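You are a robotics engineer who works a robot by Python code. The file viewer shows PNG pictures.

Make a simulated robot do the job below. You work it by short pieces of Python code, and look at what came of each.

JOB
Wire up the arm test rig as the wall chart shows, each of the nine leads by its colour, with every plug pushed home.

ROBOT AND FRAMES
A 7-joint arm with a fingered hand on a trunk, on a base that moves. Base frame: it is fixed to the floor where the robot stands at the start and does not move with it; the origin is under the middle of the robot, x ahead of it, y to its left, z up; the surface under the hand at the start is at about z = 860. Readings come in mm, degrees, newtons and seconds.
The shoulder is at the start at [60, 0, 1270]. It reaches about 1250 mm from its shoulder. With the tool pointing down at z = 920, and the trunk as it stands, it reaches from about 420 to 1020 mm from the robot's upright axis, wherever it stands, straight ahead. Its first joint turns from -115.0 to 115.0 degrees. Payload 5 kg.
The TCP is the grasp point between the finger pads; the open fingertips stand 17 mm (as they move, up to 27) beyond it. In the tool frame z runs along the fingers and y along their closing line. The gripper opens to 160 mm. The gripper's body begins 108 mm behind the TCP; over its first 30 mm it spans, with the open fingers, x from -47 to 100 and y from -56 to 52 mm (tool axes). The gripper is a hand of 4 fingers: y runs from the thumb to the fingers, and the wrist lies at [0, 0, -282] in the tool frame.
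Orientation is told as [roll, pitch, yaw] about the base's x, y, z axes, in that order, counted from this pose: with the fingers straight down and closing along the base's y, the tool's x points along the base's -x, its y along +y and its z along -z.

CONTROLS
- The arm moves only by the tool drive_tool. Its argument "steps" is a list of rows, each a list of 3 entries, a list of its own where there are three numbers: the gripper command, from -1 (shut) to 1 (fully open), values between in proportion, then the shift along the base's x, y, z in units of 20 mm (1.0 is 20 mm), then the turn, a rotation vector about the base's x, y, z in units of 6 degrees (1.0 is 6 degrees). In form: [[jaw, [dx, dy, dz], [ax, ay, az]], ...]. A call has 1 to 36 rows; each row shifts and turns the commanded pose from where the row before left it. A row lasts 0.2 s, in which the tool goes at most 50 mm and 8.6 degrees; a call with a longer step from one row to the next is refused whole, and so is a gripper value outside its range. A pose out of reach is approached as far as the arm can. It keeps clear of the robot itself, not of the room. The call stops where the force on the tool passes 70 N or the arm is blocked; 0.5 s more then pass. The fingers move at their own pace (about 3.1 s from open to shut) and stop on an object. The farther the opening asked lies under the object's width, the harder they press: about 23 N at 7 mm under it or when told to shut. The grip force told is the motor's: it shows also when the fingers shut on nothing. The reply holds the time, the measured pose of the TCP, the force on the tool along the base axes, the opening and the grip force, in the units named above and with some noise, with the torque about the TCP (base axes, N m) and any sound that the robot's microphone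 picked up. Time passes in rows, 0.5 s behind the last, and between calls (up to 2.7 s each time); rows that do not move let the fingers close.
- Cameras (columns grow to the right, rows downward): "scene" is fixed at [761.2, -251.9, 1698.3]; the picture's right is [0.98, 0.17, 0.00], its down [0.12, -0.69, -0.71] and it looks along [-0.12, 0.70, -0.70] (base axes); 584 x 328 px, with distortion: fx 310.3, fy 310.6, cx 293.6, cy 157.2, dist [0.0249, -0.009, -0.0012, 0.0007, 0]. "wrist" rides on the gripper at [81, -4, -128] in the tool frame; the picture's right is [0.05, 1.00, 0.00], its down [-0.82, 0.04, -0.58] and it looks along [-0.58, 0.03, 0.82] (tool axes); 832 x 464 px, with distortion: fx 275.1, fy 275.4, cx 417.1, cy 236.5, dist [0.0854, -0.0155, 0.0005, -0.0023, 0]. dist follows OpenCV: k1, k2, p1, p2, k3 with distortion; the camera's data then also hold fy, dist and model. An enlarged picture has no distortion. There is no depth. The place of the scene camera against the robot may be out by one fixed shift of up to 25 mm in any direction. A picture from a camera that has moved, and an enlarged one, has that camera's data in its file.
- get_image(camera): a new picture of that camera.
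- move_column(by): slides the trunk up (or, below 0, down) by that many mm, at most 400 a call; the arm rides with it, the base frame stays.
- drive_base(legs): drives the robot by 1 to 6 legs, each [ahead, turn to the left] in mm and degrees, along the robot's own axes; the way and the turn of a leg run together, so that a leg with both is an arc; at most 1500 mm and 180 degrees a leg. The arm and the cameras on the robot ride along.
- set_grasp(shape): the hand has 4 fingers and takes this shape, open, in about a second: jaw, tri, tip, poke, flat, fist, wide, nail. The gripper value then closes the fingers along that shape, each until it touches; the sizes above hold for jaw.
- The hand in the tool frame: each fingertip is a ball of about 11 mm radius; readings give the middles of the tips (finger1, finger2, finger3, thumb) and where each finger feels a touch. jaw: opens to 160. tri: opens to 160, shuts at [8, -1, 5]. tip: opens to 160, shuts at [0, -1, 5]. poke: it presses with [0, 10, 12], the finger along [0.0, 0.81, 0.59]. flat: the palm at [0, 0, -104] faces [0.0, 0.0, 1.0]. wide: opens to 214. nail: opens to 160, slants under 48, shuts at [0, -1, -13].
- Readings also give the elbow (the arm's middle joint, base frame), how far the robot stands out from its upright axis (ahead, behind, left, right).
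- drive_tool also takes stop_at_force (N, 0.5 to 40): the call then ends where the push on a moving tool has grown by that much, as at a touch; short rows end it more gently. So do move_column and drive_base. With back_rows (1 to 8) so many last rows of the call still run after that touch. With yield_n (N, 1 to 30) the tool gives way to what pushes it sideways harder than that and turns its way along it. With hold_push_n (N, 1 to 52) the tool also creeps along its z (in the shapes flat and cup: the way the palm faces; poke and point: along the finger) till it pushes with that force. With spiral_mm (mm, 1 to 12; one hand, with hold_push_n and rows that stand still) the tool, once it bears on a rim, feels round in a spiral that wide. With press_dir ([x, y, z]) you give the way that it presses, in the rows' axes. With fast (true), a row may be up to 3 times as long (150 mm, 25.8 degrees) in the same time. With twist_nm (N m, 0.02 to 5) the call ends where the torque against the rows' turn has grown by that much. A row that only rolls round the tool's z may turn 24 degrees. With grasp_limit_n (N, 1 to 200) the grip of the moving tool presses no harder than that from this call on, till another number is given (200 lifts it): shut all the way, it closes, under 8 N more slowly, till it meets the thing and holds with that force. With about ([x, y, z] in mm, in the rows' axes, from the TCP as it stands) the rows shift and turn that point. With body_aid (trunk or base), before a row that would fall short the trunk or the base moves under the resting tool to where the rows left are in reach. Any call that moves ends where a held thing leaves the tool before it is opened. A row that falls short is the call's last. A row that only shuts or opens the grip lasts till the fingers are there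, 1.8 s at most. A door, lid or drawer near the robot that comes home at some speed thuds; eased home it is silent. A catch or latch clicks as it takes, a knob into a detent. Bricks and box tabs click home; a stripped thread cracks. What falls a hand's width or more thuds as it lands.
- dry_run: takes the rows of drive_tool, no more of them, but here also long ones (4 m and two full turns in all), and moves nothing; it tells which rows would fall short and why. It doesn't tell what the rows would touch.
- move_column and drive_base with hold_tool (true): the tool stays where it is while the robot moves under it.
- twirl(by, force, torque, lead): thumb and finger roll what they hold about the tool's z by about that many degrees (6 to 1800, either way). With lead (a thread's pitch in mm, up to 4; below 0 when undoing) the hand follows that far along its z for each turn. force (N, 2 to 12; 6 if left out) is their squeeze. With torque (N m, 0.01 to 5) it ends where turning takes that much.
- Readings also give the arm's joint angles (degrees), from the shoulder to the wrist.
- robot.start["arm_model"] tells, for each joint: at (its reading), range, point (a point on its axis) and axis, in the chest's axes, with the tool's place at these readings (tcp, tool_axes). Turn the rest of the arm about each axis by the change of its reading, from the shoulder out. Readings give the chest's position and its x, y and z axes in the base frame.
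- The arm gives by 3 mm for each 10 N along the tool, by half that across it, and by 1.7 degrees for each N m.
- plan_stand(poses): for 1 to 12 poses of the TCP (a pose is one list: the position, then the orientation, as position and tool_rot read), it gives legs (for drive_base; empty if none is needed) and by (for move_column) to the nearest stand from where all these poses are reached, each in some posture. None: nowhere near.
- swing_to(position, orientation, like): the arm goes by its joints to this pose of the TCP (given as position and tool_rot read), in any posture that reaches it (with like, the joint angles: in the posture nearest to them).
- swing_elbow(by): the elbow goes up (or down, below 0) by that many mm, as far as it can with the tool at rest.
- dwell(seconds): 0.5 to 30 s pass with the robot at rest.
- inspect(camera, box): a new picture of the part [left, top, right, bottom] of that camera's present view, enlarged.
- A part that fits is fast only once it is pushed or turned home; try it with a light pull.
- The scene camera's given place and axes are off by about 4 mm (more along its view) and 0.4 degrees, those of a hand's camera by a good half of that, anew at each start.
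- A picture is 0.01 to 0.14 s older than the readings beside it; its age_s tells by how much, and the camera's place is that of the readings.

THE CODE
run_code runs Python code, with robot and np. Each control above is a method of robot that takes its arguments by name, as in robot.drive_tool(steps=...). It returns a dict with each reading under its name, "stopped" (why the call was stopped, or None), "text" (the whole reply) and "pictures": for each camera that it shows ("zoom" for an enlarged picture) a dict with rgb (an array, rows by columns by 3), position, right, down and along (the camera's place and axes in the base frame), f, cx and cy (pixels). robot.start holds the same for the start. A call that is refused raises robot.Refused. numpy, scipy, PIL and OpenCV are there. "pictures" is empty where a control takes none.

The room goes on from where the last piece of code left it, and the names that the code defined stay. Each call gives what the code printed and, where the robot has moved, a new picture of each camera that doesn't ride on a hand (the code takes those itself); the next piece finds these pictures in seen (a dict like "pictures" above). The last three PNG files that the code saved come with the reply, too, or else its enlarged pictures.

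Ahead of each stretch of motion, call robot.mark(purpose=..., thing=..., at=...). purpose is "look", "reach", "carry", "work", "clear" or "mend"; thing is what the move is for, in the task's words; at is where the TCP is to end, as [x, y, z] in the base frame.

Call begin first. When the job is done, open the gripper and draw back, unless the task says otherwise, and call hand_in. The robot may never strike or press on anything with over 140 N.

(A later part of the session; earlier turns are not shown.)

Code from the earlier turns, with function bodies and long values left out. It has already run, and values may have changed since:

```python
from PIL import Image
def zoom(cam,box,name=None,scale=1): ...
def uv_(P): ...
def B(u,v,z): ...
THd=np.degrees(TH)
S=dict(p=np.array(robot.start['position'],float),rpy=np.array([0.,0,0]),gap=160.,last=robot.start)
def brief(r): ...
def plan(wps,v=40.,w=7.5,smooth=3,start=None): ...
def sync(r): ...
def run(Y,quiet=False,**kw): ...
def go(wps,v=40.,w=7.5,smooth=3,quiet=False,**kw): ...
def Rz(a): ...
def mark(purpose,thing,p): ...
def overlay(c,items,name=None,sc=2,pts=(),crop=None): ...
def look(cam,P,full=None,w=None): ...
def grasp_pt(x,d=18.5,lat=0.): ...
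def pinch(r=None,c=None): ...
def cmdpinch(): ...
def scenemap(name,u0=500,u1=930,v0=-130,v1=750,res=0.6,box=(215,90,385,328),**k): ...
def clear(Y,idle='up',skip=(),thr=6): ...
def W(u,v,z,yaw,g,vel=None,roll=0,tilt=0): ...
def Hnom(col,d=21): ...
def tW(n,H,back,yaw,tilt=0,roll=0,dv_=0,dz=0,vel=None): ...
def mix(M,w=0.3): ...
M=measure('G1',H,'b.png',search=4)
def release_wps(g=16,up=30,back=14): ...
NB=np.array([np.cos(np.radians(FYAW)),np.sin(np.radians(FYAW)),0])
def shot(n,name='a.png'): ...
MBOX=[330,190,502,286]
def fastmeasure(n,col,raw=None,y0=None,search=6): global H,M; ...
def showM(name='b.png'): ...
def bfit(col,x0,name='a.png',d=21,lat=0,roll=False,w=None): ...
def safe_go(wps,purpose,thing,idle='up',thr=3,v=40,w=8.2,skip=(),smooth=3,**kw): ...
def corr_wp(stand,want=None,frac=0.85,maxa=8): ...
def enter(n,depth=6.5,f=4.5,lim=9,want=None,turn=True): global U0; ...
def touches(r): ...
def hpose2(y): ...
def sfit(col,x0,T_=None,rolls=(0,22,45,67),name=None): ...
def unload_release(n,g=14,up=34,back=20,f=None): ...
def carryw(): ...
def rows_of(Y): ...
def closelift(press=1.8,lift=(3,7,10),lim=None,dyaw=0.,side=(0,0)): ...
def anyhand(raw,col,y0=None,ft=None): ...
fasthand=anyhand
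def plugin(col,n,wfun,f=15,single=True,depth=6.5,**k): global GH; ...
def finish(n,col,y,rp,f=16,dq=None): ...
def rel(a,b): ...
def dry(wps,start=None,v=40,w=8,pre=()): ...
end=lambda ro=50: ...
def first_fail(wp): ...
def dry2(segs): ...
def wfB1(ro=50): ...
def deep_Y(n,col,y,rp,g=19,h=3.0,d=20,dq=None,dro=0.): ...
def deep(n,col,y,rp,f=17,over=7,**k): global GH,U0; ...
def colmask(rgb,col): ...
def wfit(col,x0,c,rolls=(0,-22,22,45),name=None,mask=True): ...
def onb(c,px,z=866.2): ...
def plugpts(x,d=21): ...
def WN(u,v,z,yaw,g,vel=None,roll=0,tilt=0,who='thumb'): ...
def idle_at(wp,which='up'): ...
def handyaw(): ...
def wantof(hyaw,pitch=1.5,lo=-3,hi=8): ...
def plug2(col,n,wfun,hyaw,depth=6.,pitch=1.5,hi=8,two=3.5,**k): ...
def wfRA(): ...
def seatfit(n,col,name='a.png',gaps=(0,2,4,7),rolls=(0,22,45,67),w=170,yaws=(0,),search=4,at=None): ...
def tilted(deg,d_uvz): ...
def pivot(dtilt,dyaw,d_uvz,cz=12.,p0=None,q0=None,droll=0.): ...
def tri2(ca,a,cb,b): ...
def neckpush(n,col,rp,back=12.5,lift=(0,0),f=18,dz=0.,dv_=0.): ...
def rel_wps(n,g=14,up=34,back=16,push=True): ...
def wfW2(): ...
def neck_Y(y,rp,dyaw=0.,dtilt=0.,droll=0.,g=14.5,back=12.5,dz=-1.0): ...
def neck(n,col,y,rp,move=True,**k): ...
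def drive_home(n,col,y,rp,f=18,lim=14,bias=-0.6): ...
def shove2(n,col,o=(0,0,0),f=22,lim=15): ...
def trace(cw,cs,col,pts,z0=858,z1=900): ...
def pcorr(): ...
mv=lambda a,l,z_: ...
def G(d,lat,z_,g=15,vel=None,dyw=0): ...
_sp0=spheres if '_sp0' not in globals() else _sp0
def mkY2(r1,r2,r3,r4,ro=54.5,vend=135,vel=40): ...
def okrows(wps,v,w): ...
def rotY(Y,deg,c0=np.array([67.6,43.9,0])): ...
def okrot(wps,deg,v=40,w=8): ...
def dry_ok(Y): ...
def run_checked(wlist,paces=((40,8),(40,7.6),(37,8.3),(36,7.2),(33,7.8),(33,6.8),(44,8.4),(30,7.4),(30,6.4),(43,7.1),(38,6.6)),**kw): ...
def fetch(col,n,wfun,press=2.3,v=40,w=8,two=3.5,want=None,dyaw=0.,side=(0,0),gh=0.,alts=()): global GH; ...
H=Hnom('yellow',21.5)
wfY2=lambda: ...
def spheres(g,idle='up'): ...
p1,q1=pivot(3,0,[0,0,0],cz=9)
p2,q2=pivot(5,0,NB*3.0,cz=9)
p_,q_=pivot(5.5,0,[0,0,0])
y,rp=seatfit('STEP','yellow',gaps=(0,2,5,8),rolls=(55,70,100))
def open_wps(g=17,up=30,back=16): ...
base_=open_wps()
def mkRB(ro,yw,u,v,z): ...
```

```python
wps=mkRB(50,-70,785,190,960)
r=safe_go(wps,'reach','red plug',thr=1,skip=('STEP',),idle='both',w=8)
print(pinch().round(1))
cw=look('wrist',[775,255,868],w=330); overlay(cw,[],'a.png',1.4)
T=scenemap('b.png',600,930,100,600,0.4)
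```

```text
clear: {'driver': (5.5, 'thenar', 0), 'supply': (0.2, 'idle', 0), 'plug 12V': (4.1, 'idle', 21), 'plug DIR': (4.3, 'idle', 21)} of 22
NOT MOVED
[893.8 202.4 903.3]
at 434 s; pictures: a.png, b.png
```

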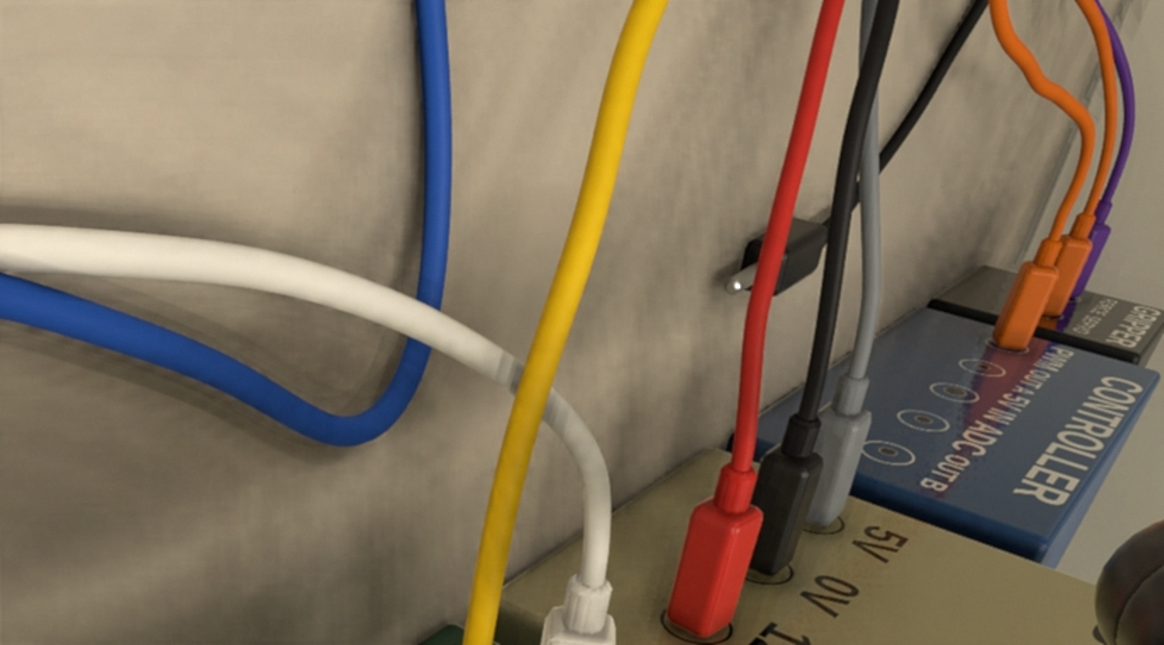

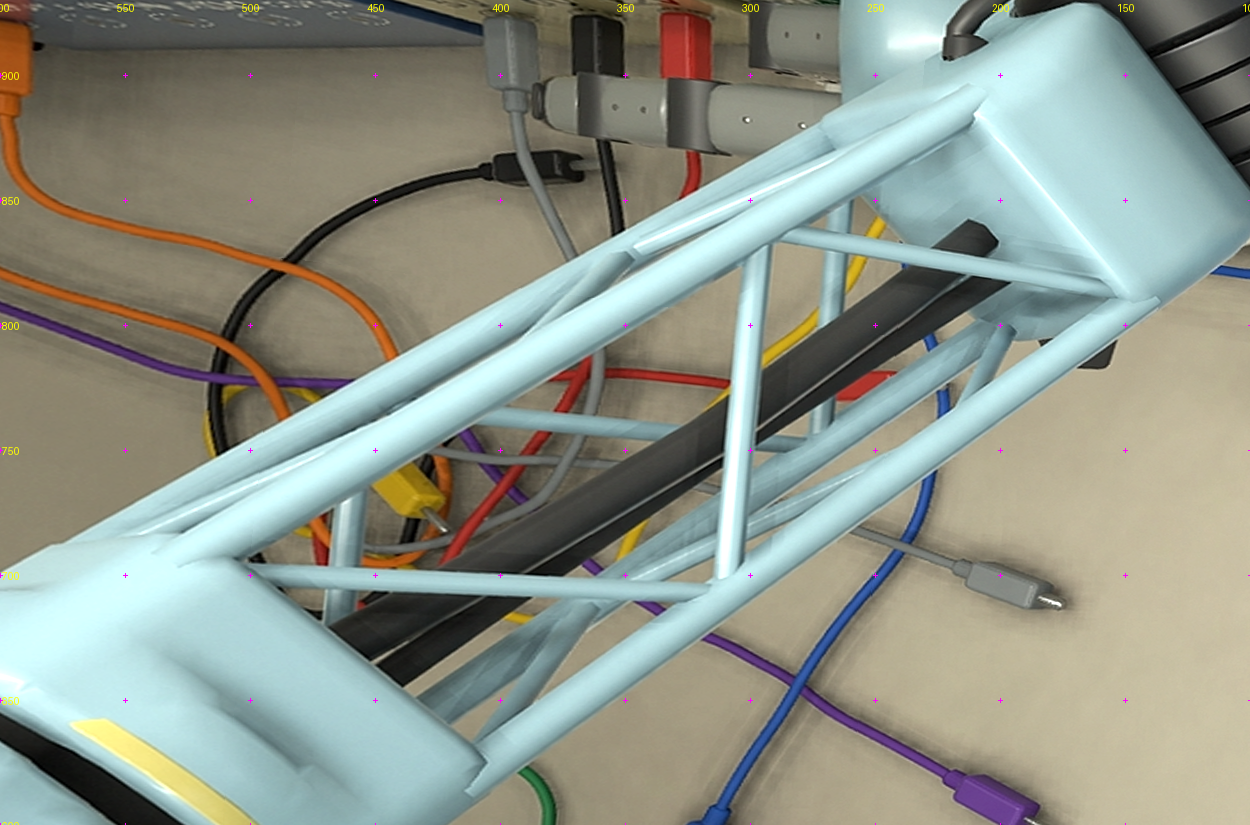

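```python
wps=base_+[W(830,190,960,-25,15,roll=50),W(785,190,960,-70,15,roll=50),W(770,240,945,-95,15,roll=24),W(772,246,918,-100,15,18,roll=15)]
Y=plan(wps,v=40,w=8); Yx=np.vstack([Y]+[np.r_[Y[-1,:5],Y[-1,5]-k,15] for k in (30,60)]); print(dry_ok(Yx))
r=safe_go(wps,'reach','red plug',thr=0,skip=('STEP',),idle='both',w=8) if dry_ok(Yx) else None
print(pinch().round(1))
cw=look('wrist',[775,255,868],w=330); overlay(cw,[],'a.png',1.4)
T=scenemap('b.png',600,930,100,600,0.4)
```

```text
True
clear: {'driver': (5.5, 'thenar', 0), 'supply': (0.2, 'idle', 0)} of 21
stopped: None | uvz [768.5 246.5 923.5] | time=439.3 position=[676.2, 440.5, 923.5] tool_rot=[15.0, 0.0, -85.0] contact_force=[-0.4, 0.4, -0.5] wrist_torque=[-0.02, 0.03, -0.02] finger_gap=13.9 grip_force=0.1 fingertips=[[29.9, 125.3, -14.6], [-0.4, 18.3, 7.3], [-29.8, 123.7, -14.8], [0.0, -20.5, 2.8]] joint angles=[10.5, 23.6, 6.9, 110.0, -18.3, 35.0, 44.9]
   > joints allow a turn about the tool's z of: [160.0, -90.0]
   err [-2.3 -0.4  0.8] rows 21
[769.7 246.2 918.8]
at 439 s; pictures: scene, a.png, b.png
```

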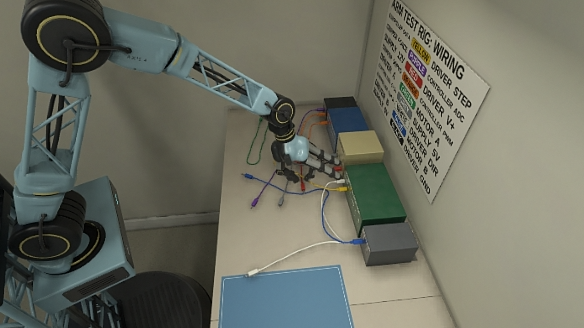

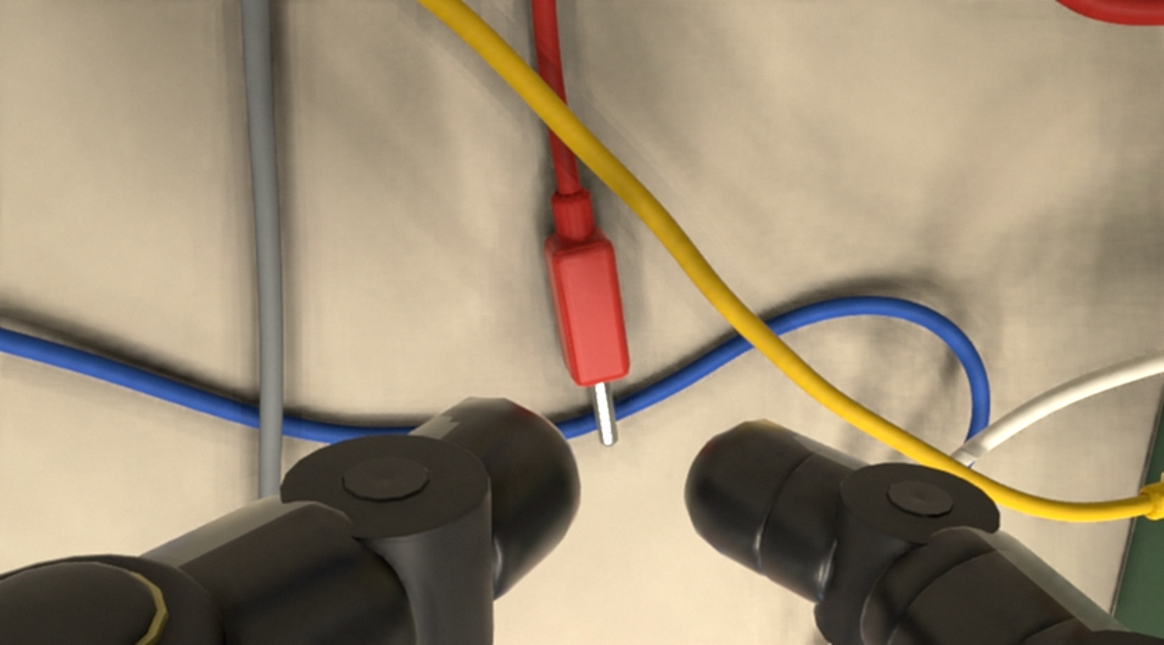

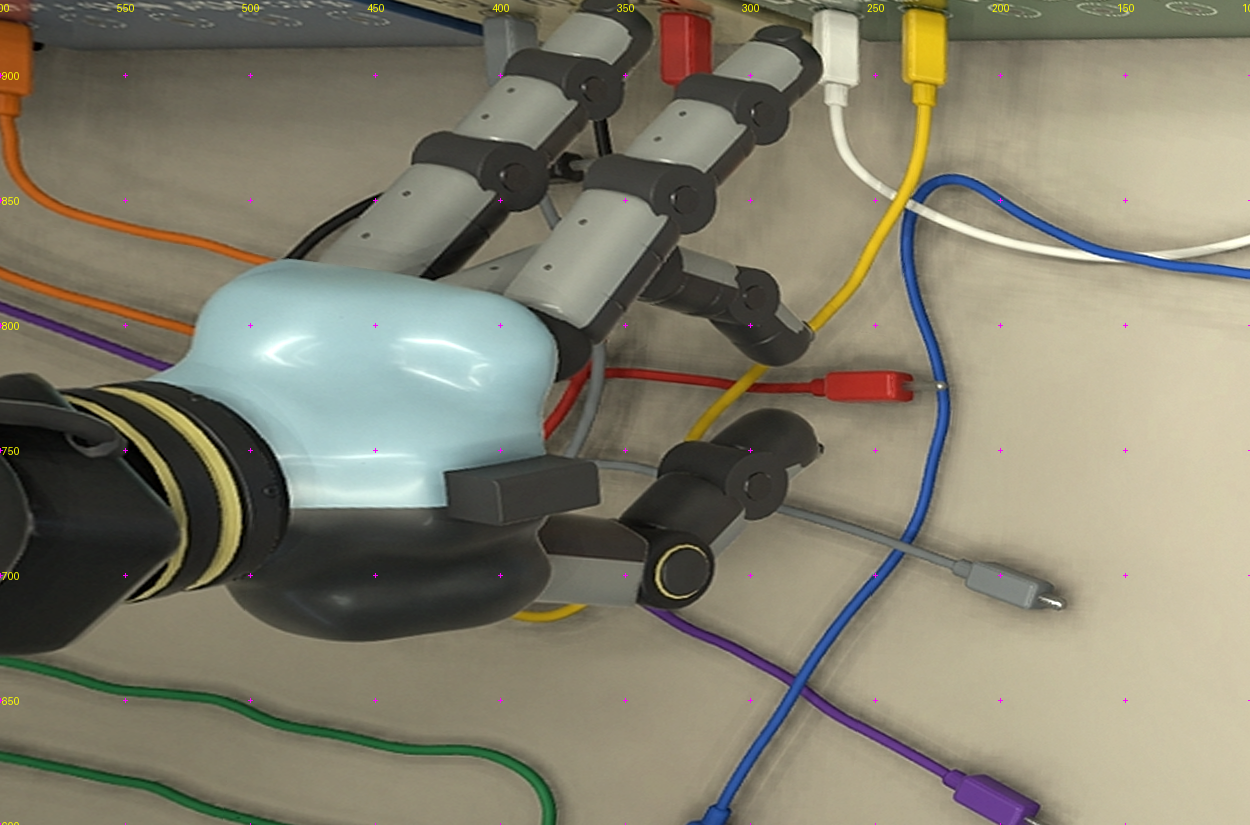

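```python
def colmask(rgb,col):
    a=np.asarray(rgb,float)+5; R_,G_,B_=a[...,0],a[...,1],a[...,2]
    return {'blue':(B_>1.5*R_)&(B_>1.25*G_)&(B_>45),'red':(R_>1.9*G_)&(R_>1.9*B_)&(G_<1.35*B_+5),'yellow':(G_>2.0*B_)&(G_>0.66*R_)&(R_>G_),'green':(G_>1.35*R_)&(G_>1.2*B_),
            'orange':(R_>1.55*G_)&(G_>1.6*B_),'purple':(B_>1.5*G_)&(R_>1.25*G_)}[col]
XRB=wfit('red',[775,237,-90],cw); cs=look('scene',[785,260,866],w=60)
d_=XRB[:3]-sfit('red',[775,237,-90],T_=[cs],rolls=(0,))[:3]; print('wrist - scene',d_.round(1)); d_[2]=0
cs2=dict(cs); cs2['position']=np.array(cs['position'])+B(*d_)
for P,s_ in trace(cw,cs2,'yellow',np.array([(440,8),(500,55),(560,118),(620,180),(690,258),(750,325),(820,390),(900,443)])/1.4,z1=910):
    print(P.round(1),round(s_,1),'ahead/left',((P-XRB[:3])@Rz(XRB[3]))[:2].round(1))
for px in ((260,200),(272,400),(100,368),(400,436),(650,402),(750,340)): print(px,onb(cw,np.array(px)/1.4,862.5).round(1))
```

```text
wrist fit red [777.5 242.6 866.6 -89.7   0.    3.8] [(0.5, 4), (0.47, 1), (0.47, 5), (0.46, 7)]
scene fit red [775.3 237.8 866.6 -90.6   0.    3.6] [(0.52, 4)]
wrist - scene [2.2 4.7 0. ]
[760.4 310.2 880.9] 4.7 ahead/left [-67.7 -16.8]
[767.5 303.1 881.5] 4.8 ahead/left [-60.6  -9.7]
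[774.6 293.6 883.4] 4.8 ahead/left [-51.1  -2.6]
[782.1 283.7 885.9] 4.9 ahead/left [-41.1   4.8]
[794.5 266.1 878.4] -10.4 ahead/left [-23.5  17.1]
[801.1 256.5 889.3] 5.0 ahead/left [-13.8  23.7]
[812.8 242.5 892.4] 5.1 ahead/left [ 0.2 35.3]
[826.7 230.3 897. ] 5.1 ahead/left [12.6 49.1]
(260, 200) [726.1 285.  862.5]
(272, 400) [716.5 250.  862.5]
(100, 368) [690.9 262.7 862.5]
(400, 436) [737.1 236.8 862.5]
(650, 402) [788.  231.5 862.5]
(750, 340) [810.4 240.2 862.5]
at 439 s; pictures: 1372_zoom.png
```

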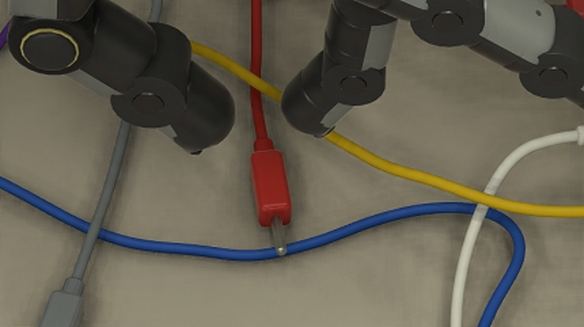

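```python
sync(S['last'])
def WT(u,v,z,yaw,g=4,vel=None):
    """upright hand by the thumb's ball"""
    o=Rz(yaw)@np.array([0,max(g,4)/2+12.5,0]); return W(u+o[0],v+o[1],z,yaw,g,vel)
wps=[WT(785,238,912,-150,6),WT(795,240,895,-175,4,12),WT(797.5,244,876,-177,4,7),WT(780,243,875.8,-177,4,7),WT(756,245,875.8,-177,4,7),WT(762,241,888,-175,4,8),W(765,262,900,-148,15,14)]
r=safe_go(wps,'reach','red plug, turned so that the hand has room',thr=2,v=25,w=7.5)
print(pinch().round(1))
cw=look('wrist',[760,262,868],w=300); XRB=wfit('red',[748,255,-143],cw); overlay(cw,[(XRB,'red')],'a.png',1.4,pts=plugpts(XRB,21.5))
T=scenemap('b.png',600,930,100,600,0.4)
```

```text
clear: {'driver': (7.5, 'idle', 3), 'bench': (1.3, 'nail', 18)} of 27
stopped: None | uvz [763.2 262.3 903.7] | time=445.1 position=[666.9, 454.4, 903.7] tool_rot=[0.3, -0.1, -132.5] contact_force=[0.3, 0.5, -0.6] wrist_torque=[0.0, 0.02, 0.0] finger_gap=14.1 grip_force=0.1 fingertips=[[30.3, 124.5, -14.9], [0.0, 19.1, 6.8], [-30.0, 124.6, -15.3], [0.0, -20.5, 2.8]] joint angles=[6.0, 30.2, -0.6, 100.1, 0.0, 49.8, 76.4]
   > joints allow a turn about the tool's z of: [120.0, -110.0]
   err [-1.9 -0.2 -1.2] rows 27
[763.2 262.3 898.8]
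wrist fit red [ 745.3  248.1  866.8 -109.9    0.    -5.6] [(0.46, -6), (0.46, -6), (0.34, 17), (0.36, -30)]
at 445 s; pictures: scene, a.png, b.png
```

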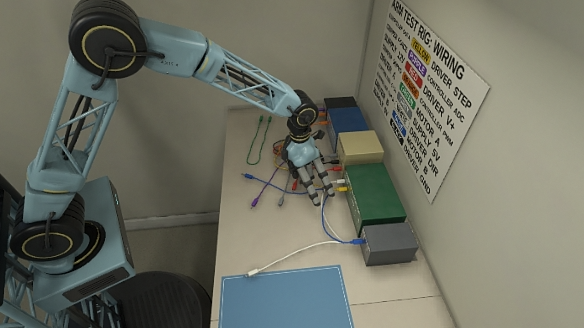

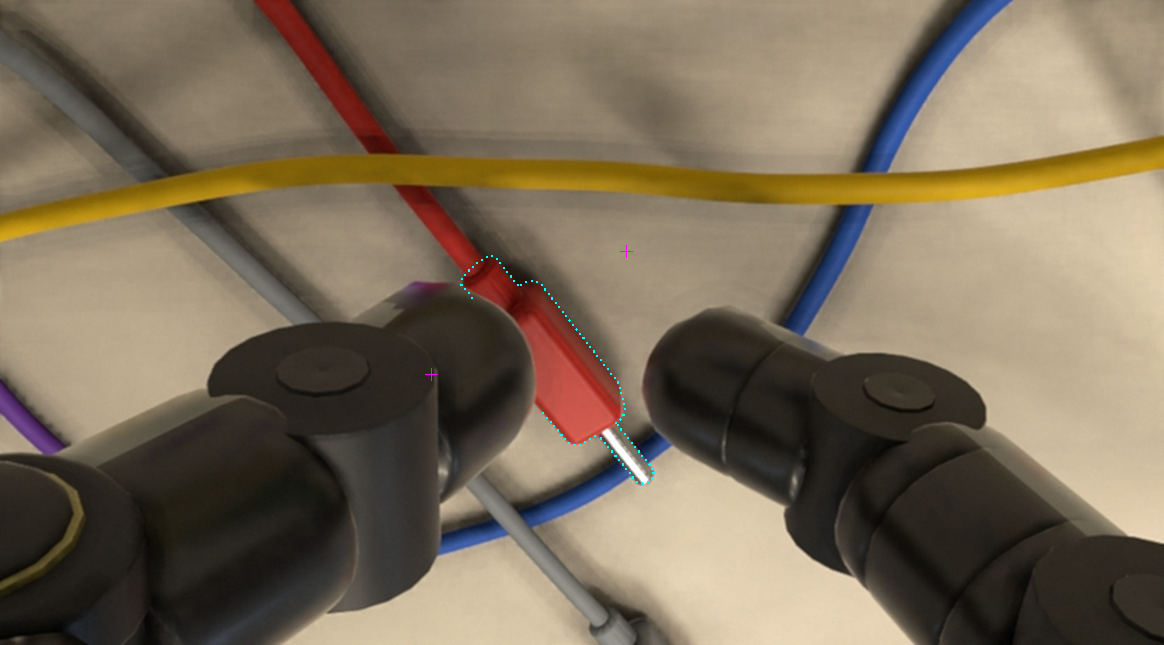

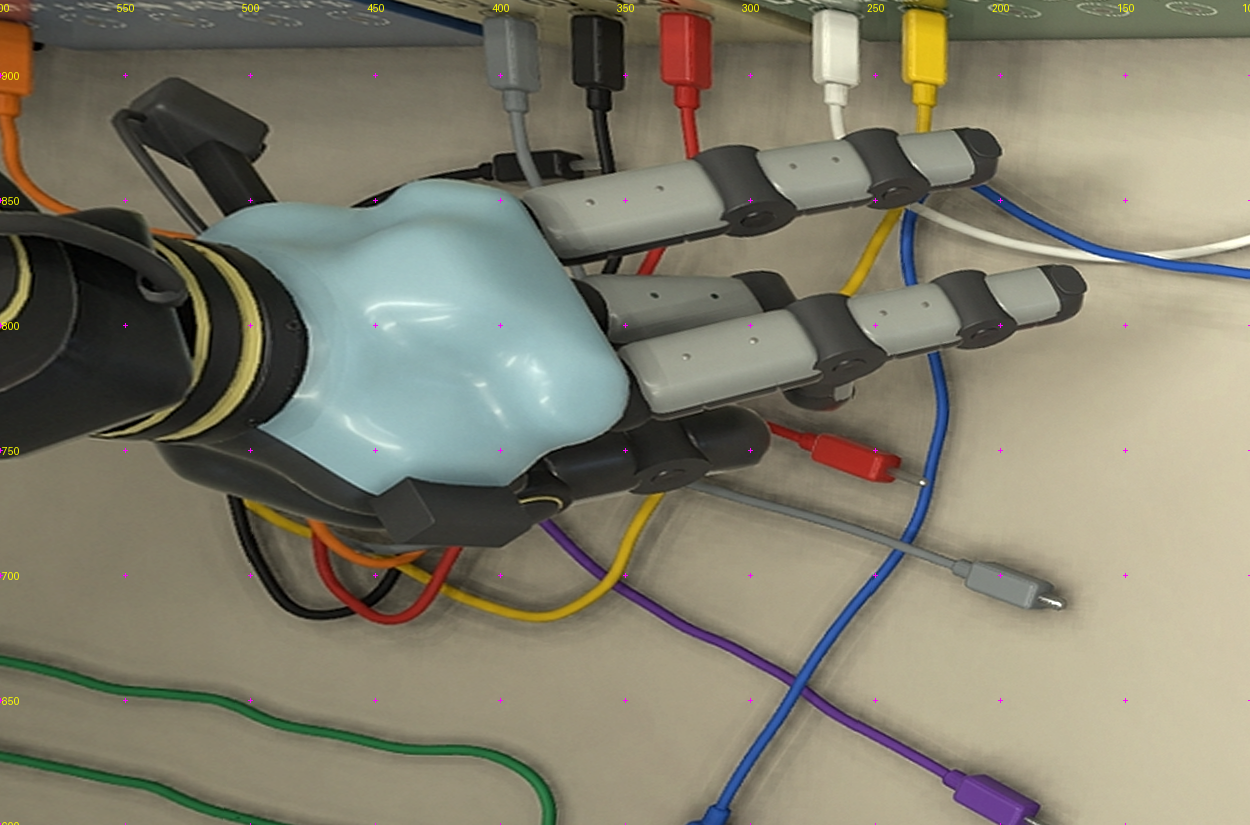

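```python
def approach(x,d=21.5,lat=0.,dyw=0.,z=875.6,g=15,tilt=0,e=None,via=892,thr=0):
    """down round the plug by position, from the last wrist picture"""
    e_=(pinch(c=cw)-cmdpinch()) if e is None else e; g_=grasp_pt(x,d,lat)-e_[:2]; hy=S['rpy'][2]-THd; yw=x[3]+dyw; yw+=360*np.round((hy-yw)/360)
    wps=[W(g_[0],g_[1],via-e_[2],yw,g,12,tilt=tilt),W(g_[0],g_[1],883-e_[2],yw,g,5,tilt=tilt),W(g_[0],g_[1],z-e_[2],yw,g,3.2,tilt=tilt)]
    return wps
wps=approach(XRB,dyw=-0.5,via=899); print(idle_at(wps[-1]))
r=safe_go(wps[:1]+[approach(XRB,dyw=-0.5,z=887)[-1][:3]+(6,)],'reach','red plug',thr=1,v=20,w=7)
x,off,dy,cw=bfit('red',XRB,d=21.5,w=190)
```

```text
[array([859., 195., 896.]), array([880., 251., 896.])]
clear: {'plug DIR': (0.8, 'idle', 9)} of 10
NOT MOVED
bench fit red [ 7.447e+02  2.478e+02  8.655e+02 -1.102e+02 -5.000e-01 -4.100e+00] good 0.51 off [-11.9   3.8] = ahead/left [  0.6 -12.5] dyaw 37.5 pinch [764.  264.2 899.4]
at 445 s; pictures: a.png
```

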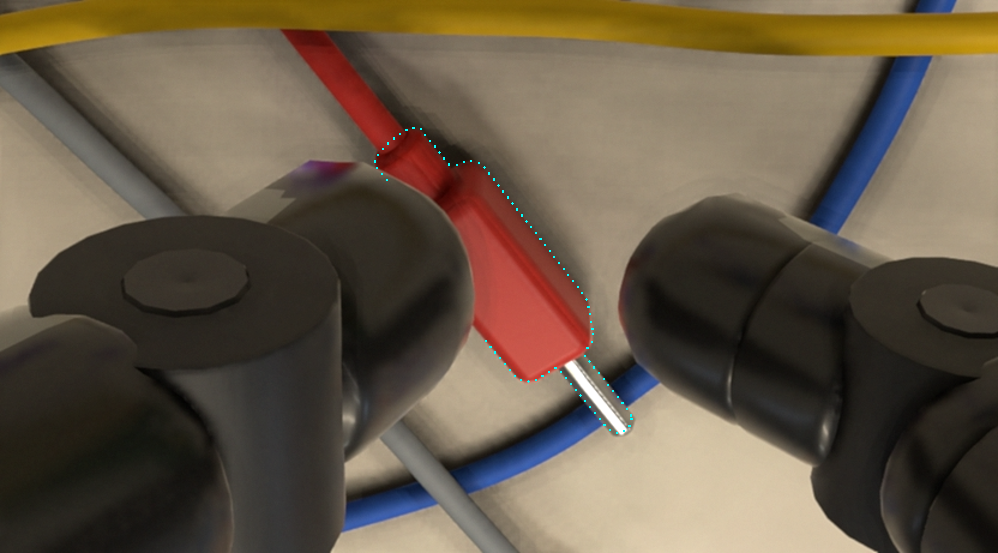

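```python
XRB=x.copy(); wps=approach(XRB,dyw=1.8,via=899); print(idle_at(wps[-1]))
r=safe_go(wps[:1]+[approach(XRB,dyw=1.8,z=887)[-1][:3]+(6,)],'reach','red plug',thr=1.5,v=20,w=7)
x,off,dy,cw=bfit('red',XRB,d=21.5,w=190,name=None)
if r is not None and np.hypot(*off)<5:
    p1=S['p']+B(off[0],off[1],-3); p2=S['p']+B(off[0],off[1],875.2-pinch(c=cw)[2])
    r=go([(p1,S['rpy'],15,3),(p2,S['rpy'],15,3)],smooth=1); print(pinch().round(1),touches(r))
    x,off,dy,cw=bfit('red',x,d=21.5,w=170)
```

```text
[array([861., 198., 896.]), array([880., 255., 896.])]
clear: {'plug DIR': (4.0, 'idle', 9), 'plug STEP': (7.9, 'idle', 3)} of 10
stopped: None | uvz [754.1 265.8 892.2] | time=447.4 position=[657.2, 455.4, 892.2] tool_rot=[0.1, -0.1, -93.0] contact_force=[0.2, 0.2, 0.2] wrist_torque=[-0.01, -0.07, -0.01] finger_gap=13.8 grip_force=0.1 fingertips=[[30.3, 124.5, -14.9], [0.0, 19.1, 6.8], [-30.0, 124.6, -15.3], [0.0, -20.5, 2.8]] joint angles=[12.1, 30.3, 8.0, 102.0, -5.6, 48.0, 42.0]
   > joints allow a turn about the tool's z of: [160.0, -80.0]
   err [ 0.9  0.3 -0.3] rows 10
bench fit red [ 7.428e+02  2.478e+02  8.654e+02 -1.104e+02  1.000e-01  7.000e-01] good 0.46 off [-3.   2.2] = ahead/left [-1.  -3.5] dyaw -2.1 pinch [753.3 265.7 888.1]
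stopped: None | uvz [751.8 267.9 881.2] | time=448.9 position=[654.5, 456.8, 881.2] tool_rot=[0.6, -0.2, -93.0] contact_force=[1.0, -0.7, 2.5] wrist_torque=[-0.09, -0.33, -0.09] finger_gap=13.8 grip_force=0.1 fingertips=[[30.3, 124.5, -14.9], [0.0, 19.1, 6.8], [-30.0, 124.6, -15.3], [0.0, -20.5, 2.8]] joint angles=[12.3, 30.8, 8.8, 103.0, -7.0, 46.3, 43.5]
   > joints allow a turn about the tool's z of: [160.0, -80.0]
   err [1.7 0.4 1.5] rows 5
[751.9 267.9 876.3] [None, None, None, None]
bench fit red [ 7.428e+02  2.475e+02  8.657e+02 -1.102e+02  3.000e-01  2.000e+00] good 0.45 off [-0.4 -0.3] = ahead/left [ 0.4 -0.2] dyaw -1.8 pinch [750.6 268.  877.8]
at 449 s; pictures: scene, a.png
```

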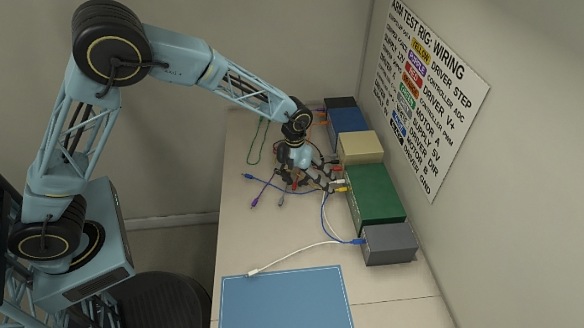

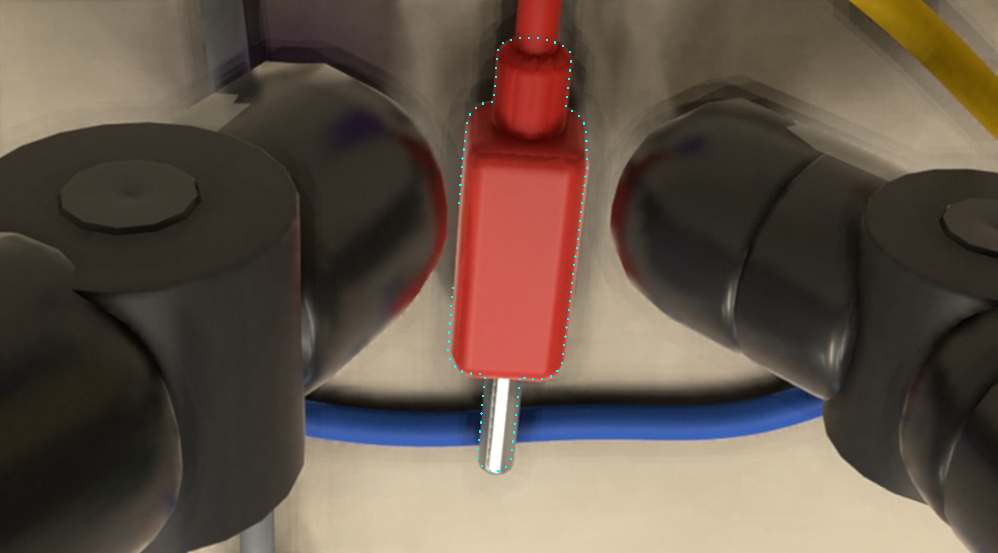

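```python
R_=Rz(x[3]); p0=S['p'].copy(); q0=S['rpy'].copy()
wps=[(p0+mv(9,-1.5,0),q0,15,4.5),(p0+mv(10,-10,-0.3),q0+[0,0,-1],15,4.5),(p0+mv(10,-23,-0.3),q0+[0,0,-2],15,4.5),(p0+mv(0.5,-21,-0.3),q0+[0,0,-2],15,4)]
mark('reach','red plug',wps[-1][0]); r=go(wps,smooth=1); print(pinch().round(1),touches(r))
x0=x.copy(); x0[:3]+=R_@np.array([0,-21,0]); x,off,dy,cw=bfit('red',x0,d=21.5,w=220,roll=True)
```

```text
stopped: None | uvz [731.8 273.  878.8] | time=451.3 position=[633.8, 456.4, 878.8] tool_rot=[0.1, 0.0, -95.1] contact_force=[-0.5, -0.6, -0.1] wrist_torque=[-0.02, 0.02, 0.0] finger_gap=14.2 grip_force=0.0 fingertips=[[30.3, 124.5, -14.9], [0.0, 19.1, 6.8], [-30.0, 124.6, -15.3], [0.0, -20.5, 2.8]] joint angles=[11.2, 29.6, 8.5, 105.5, -6.1, 45.2, 46.0]
   > joints allow a turn about the tool's z of: [150.0, -80.0]
   err [ 1.9 -1.3 -0.6] rows 10
[731.8 273.  873.9] [None, None, None, None]
bench fit red [ 7.234e+02  2.558e+02  8.652e+02 -1.165e+02 -1.000e-01  3.000e+00] good 0.49 off [1.9 0.3] = ahead/left [-1.1  1.6] dyaw -6.1 pinch [731.1 274.7 874.5]
at 451 s; pictures: scene, a.png
```

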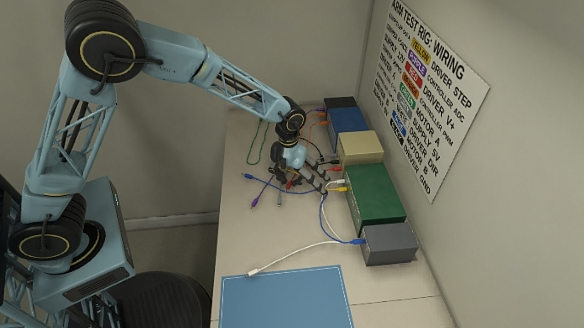

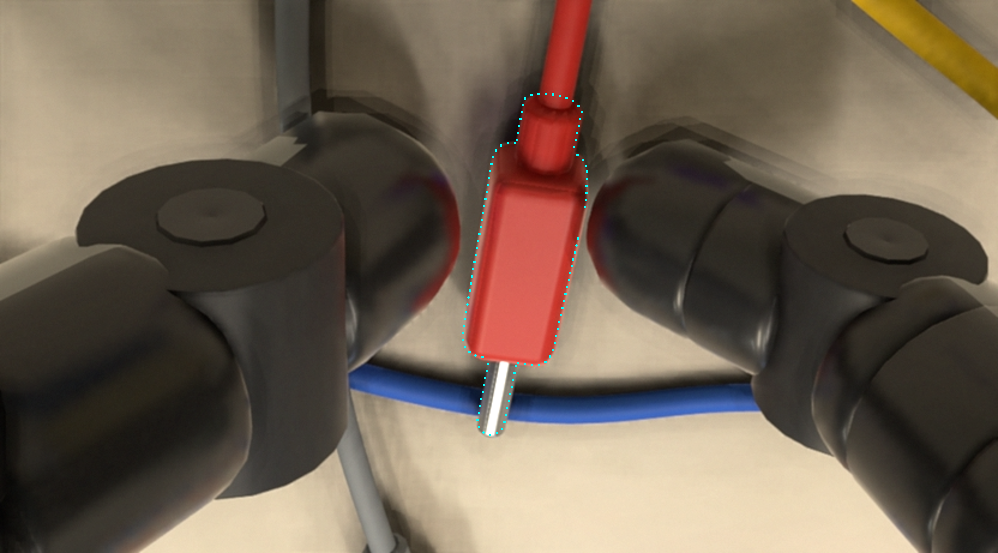

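```python
H=Hnom('red',21.5); GH=0.
mark('carry','red plug to DRIVER V+',tW('V+',H,9,0,tilt=5,roll=48)[0])
r=closelift(press=2.7,dyaw=-5.0,side=tuple(off*0.7),lift=(3,5))
if not r['stopped'] and touches(r)[1] is not None and touches(r)[3] is not None:
    r=run_checked([[W(728,250,890,-110,0,14,roll=12),W(730,200,893,-102,0,18,roll=20),W(745,108,893,-96,0,15,roll=22)]],quiet=True); brief(r)
    raw=zoom('wrist',MBOX); Hh=fasthand(raw,'red'); overlay(Hh['h'],[(Hh['x'],'red')],'a.png',1.2)
T=scenemap('b.png',600,930,50,650,0.42)
```

```text
lifted: t 453.3 stopped None gap 11.8 grip 8.9 [[29.6, 107.0, -0.1], [-0.2, 13.0, 5.6], [-29.8, 99.5, 1.9], [0.1, -16.0, 2.4]] [None, [0.7, 4.9, 5.5], None, [-0.1, -7.4, 6.3]]
pace 40 8 13
stopped: None | uvz [743.  108.  897.7] | time=456.4 position=[688.2, 300.2, 897.7] tool_rot=[21.8, 0.1, -81.0] contact_force=[0.5, 1.5, -0.2] wrist_torque=[0.03, 0.0, 0.04] finger_gap=11.8 grip_force=9.3 fingertips=[[30.5, 99.8, 2.5], [-0.2, 13.0, 5.6], [-30.0, 94.9, 5.4], [0.1, -16.0, 2.4]] joint angles=[19.9, 18.6, 2.9, 124.3, -20.9, 17.0, 32.9]
   > touch: [-, [0.1, 4.2, 6.1], -, [-0.7, -7.0, 6.4]]
   > joints allow a turn about the tool's z of: [200.0, -20.0]
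in hand: d 21.0 lat -0.17 yaw -0.6 pitch -2.3 z -13.2 roll 5.0 good [0.53, 0.52, 0.47, 0.51, 0.52] tip [ 36.8  -0.6 -14.7]
at 456 s; pictures: scene, a.png, b.png
```

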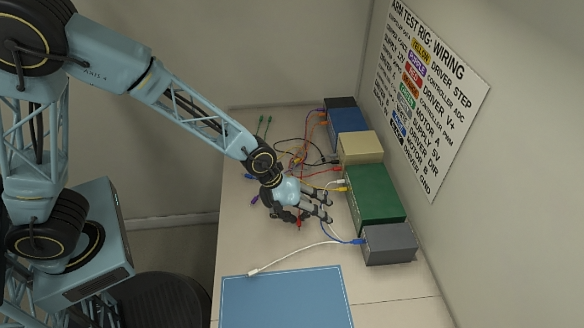

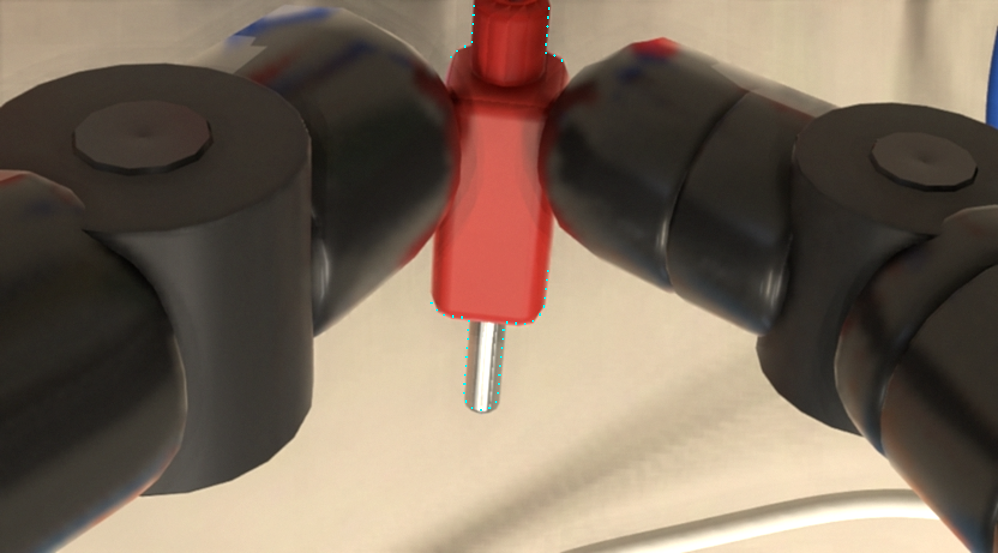

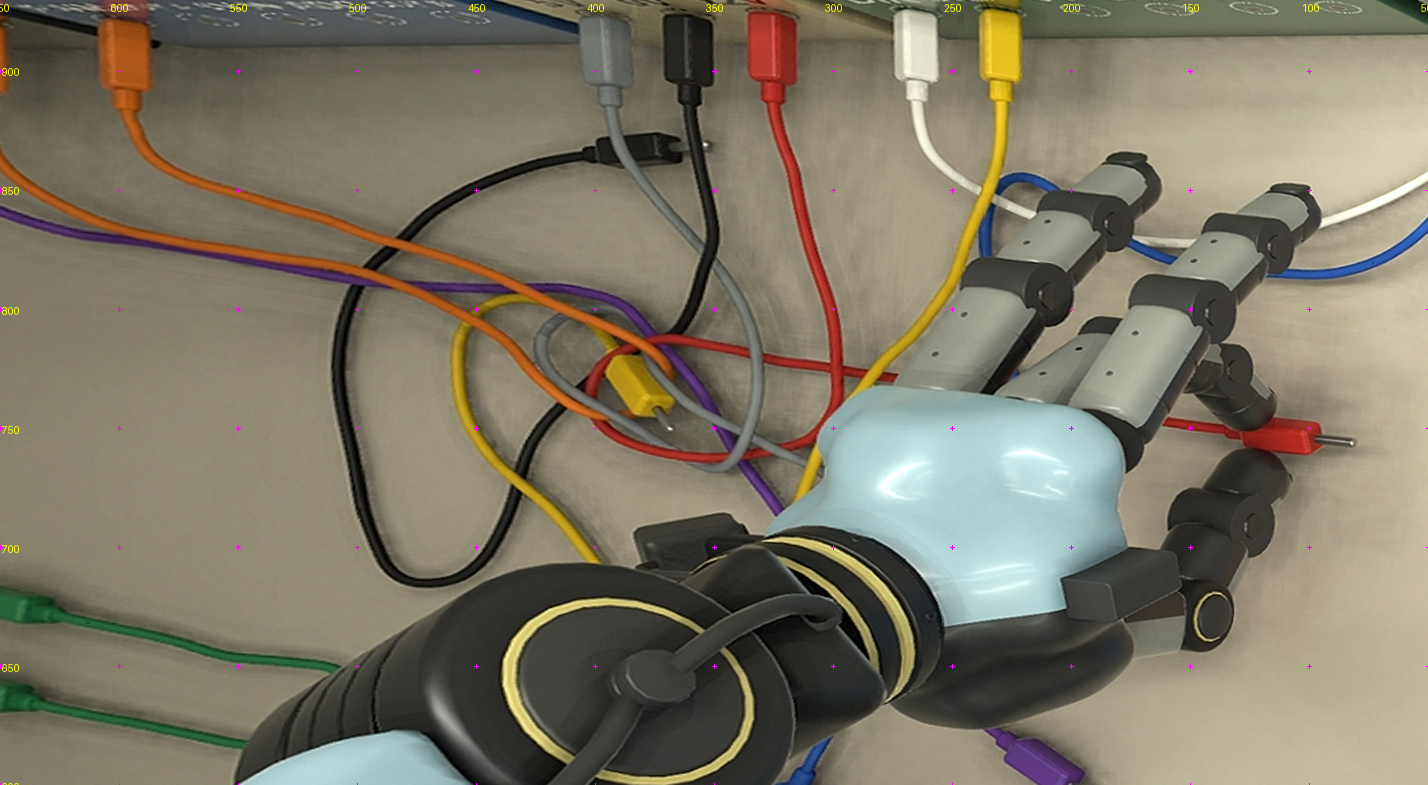

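```python
def arrive(col,n,wlist,two=3.5,depth=6.,want=None):
    for wps in wlist: 
        bad=clear(plan(wps,v=40,w=8)[1:],'down',thr=8); bad.pop('bench',None)
        if any(b[0]<2 for b in bad.values()): print('NOT MOVED'); return False
    r=run_checked(wlist,quiet=True)
    if r is None: return False
    print('carried: t',r['time'],'stopped',r['stopped'],'gap',r['finger_gap'],'grip',r['grip_force'],'force',uv_(r['contact_force']).round(1),touches(r),r['joint angles'])
    if r['stopped'] or touches(r)[1] is None or 'out of reach' in r['text']: print('CARRY ENDED'); return False
    if not fastmeasure(n,col): print('MEASURE DOUBTFUL'); return False
    e=mix(M)
    if not 2<e[0]<18 or np.hypot(e[1],e[2])>12: print('FAR OFF'); return False
    w_=want() if want else None
    if np.hypot(e[1],e[2])>two:
        p,q=corr_wp(3.0,w_); r=run(plan([(p,q,0)],v=4.5,w=4,smooth=1),quiet=True)
        if r['stopped']: brief(r); return False
        if not fastmeasure(n,col,y0=H['y'],search=4): print('MEASURE DOUBTFUL'); return False
        w_=want() if want else None
    enter(n,lim=9.5,depth=depth,want=w_,f=5.5); return True
H=dict(Hh); ro=46
def mkV(r1,r2): return [W(770,112,935,-68,0,roll=r1),W(822,148,945,-10,0,roll=r2),tW('V+',H,12,0,tilt=3,roll=ro,dz=14,vel=24),tW('V+',H,9,0,tilt=3,roll=ro,vel=8)]
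ok=arrive('red','V+',[mkV(30,43),mkV(22,34),mkV(42,46)])
if 'h' in H: showM('b.png')
brief(S['last'])
if ok: y,rp=seatfit('V+','red',gaps=(9,11,13),rolls=(45,60,90))
else: shot('V+')
```

```text
clear: {} of 18
clear: {} of 17
clear: {} of 18
pace 40 8 18
carried: t 462.5 stopped None gap 11.8 grip 9.1 force [ 0.7  0.1 -0.7] [None, [0.0, 5.6, 6.2], None, [-1.3, -6.7, 8.0]] [27.2, 41.9, -7.7, 91.2, 57.5, 67.1, -130.6]
in hand: d 21.0 lat -0.01 yaw -1.4 pitch 4.8 z -13.1 roll 3.5 good [0.42, 0.41, 0.22, 0.43, 0.4] tip [37.3 -0.9 -9.9]
ring [916.  167.2 900.8] R 7.70 score 62 | by ring [ 6.75  5.88 -0.39] by plane [ 6.9   5.99 -0.49] | axis yaw -7.1 pitch 4.4 | 0.82s
in hand: d 21.3 lat -0.03 yaw -1.5 pitch 3.2 z -13.0 roll 2.9 good [0.4] tip [ 37.6  -1.  -10.9]
ring [916.  169.9 900.6] R 7.74 score 71 | by ring [ 2.95 -1.71  0.33] by plane [ 3.57 -1.12 -0.2 ] | axis yaw 0.1 pitch -0.4 | 0.20s
enter: t 464.9 stopped stopped in row 4: the held thing left the tool; the commande depth 3.8 force [ 0.2 -0.1  0.3] gap 0.0 False
stopped: stopped in row 4: the held thing left the tool; the commanded pose is now the measured one | uvz [883.  158.6 911.2] | time=464.9 position=[809.8, 386.0, 911.2] tool_rot=[46.0, 1.5, 19.4] contact_force=[0.2, -0.1, 0.3] wrist_torque=[-0.03, 0.0, -0.02] finger_gap=0.0 grip_force=2.2 fingertips=[[30.5, 125.2, -13.6], [0.0, 9.1, 5.9], [-30.2, 123.9, -14.1], [0.5, -13.2, 3.8]] joint angles=[27.1, 46.1, -7.6, 82.3, 52.3, 75.0, -126.7]
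   > joints allow a turn about the tool's z of: [300.0, 0.0]
   > stopped in row 4: the held thing left the tool; the commanded pose is now the measured one
seat V+ ring [916.  170.8 900.2] 85 | gap 8.3 yaw 0.9 pitch 0.2 roll 45 good 0.07 | rear - pinch [-3.2  6.5 -7.1]
at 465 s; pictures: scene, b.png, a.png
```

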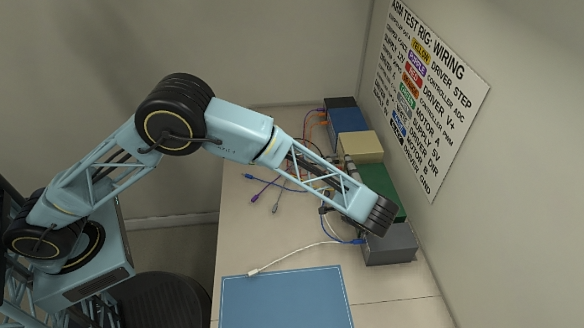

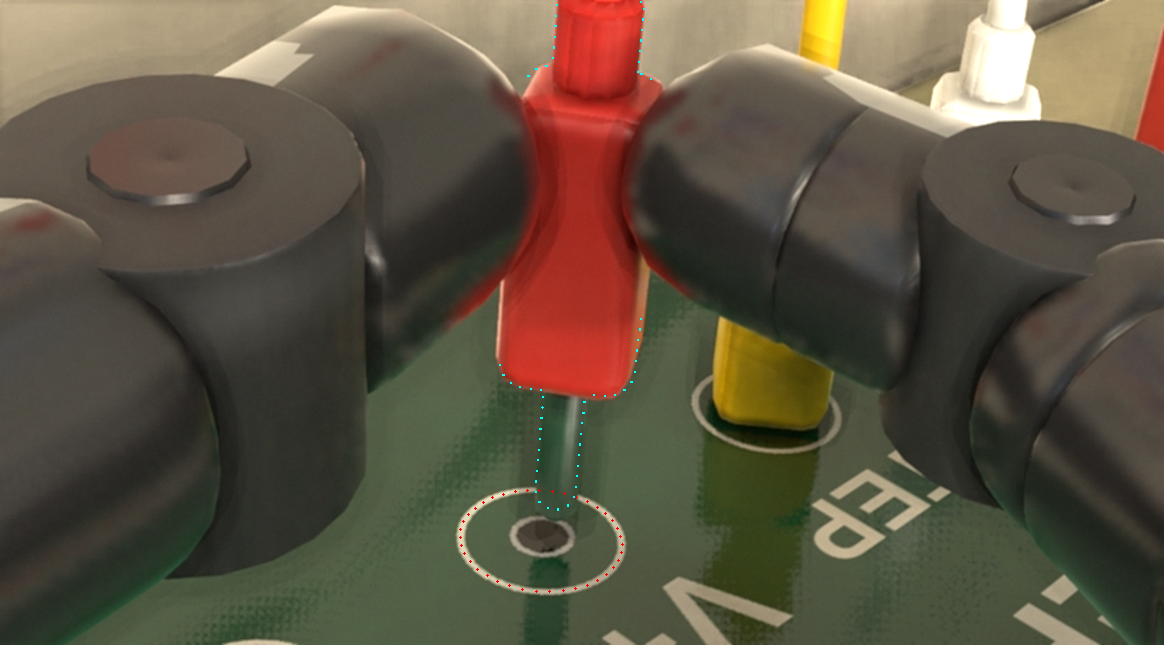

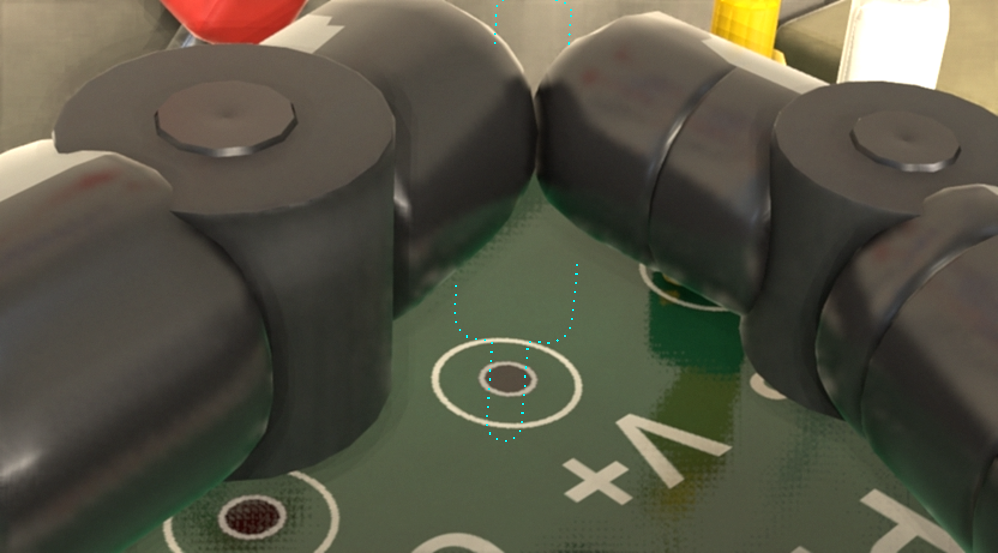

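```python
GH=0.; S['gap']=0.
im=robot.get_image(camera='wrist')['pictures']['wrist']; Image.fromarray(np.asarray(im['rgb']).astype(np.uint8)).resize((1248,696)).save('a.png')
cw=look('wrist',[865,170,868],w=300); overlay(cw,[],'b.png',1.4)
T=scenemap('c.png',600,930,50,650,0.42)
```

```text
at 465 s; pictures: a.png, b.png, c.png
```

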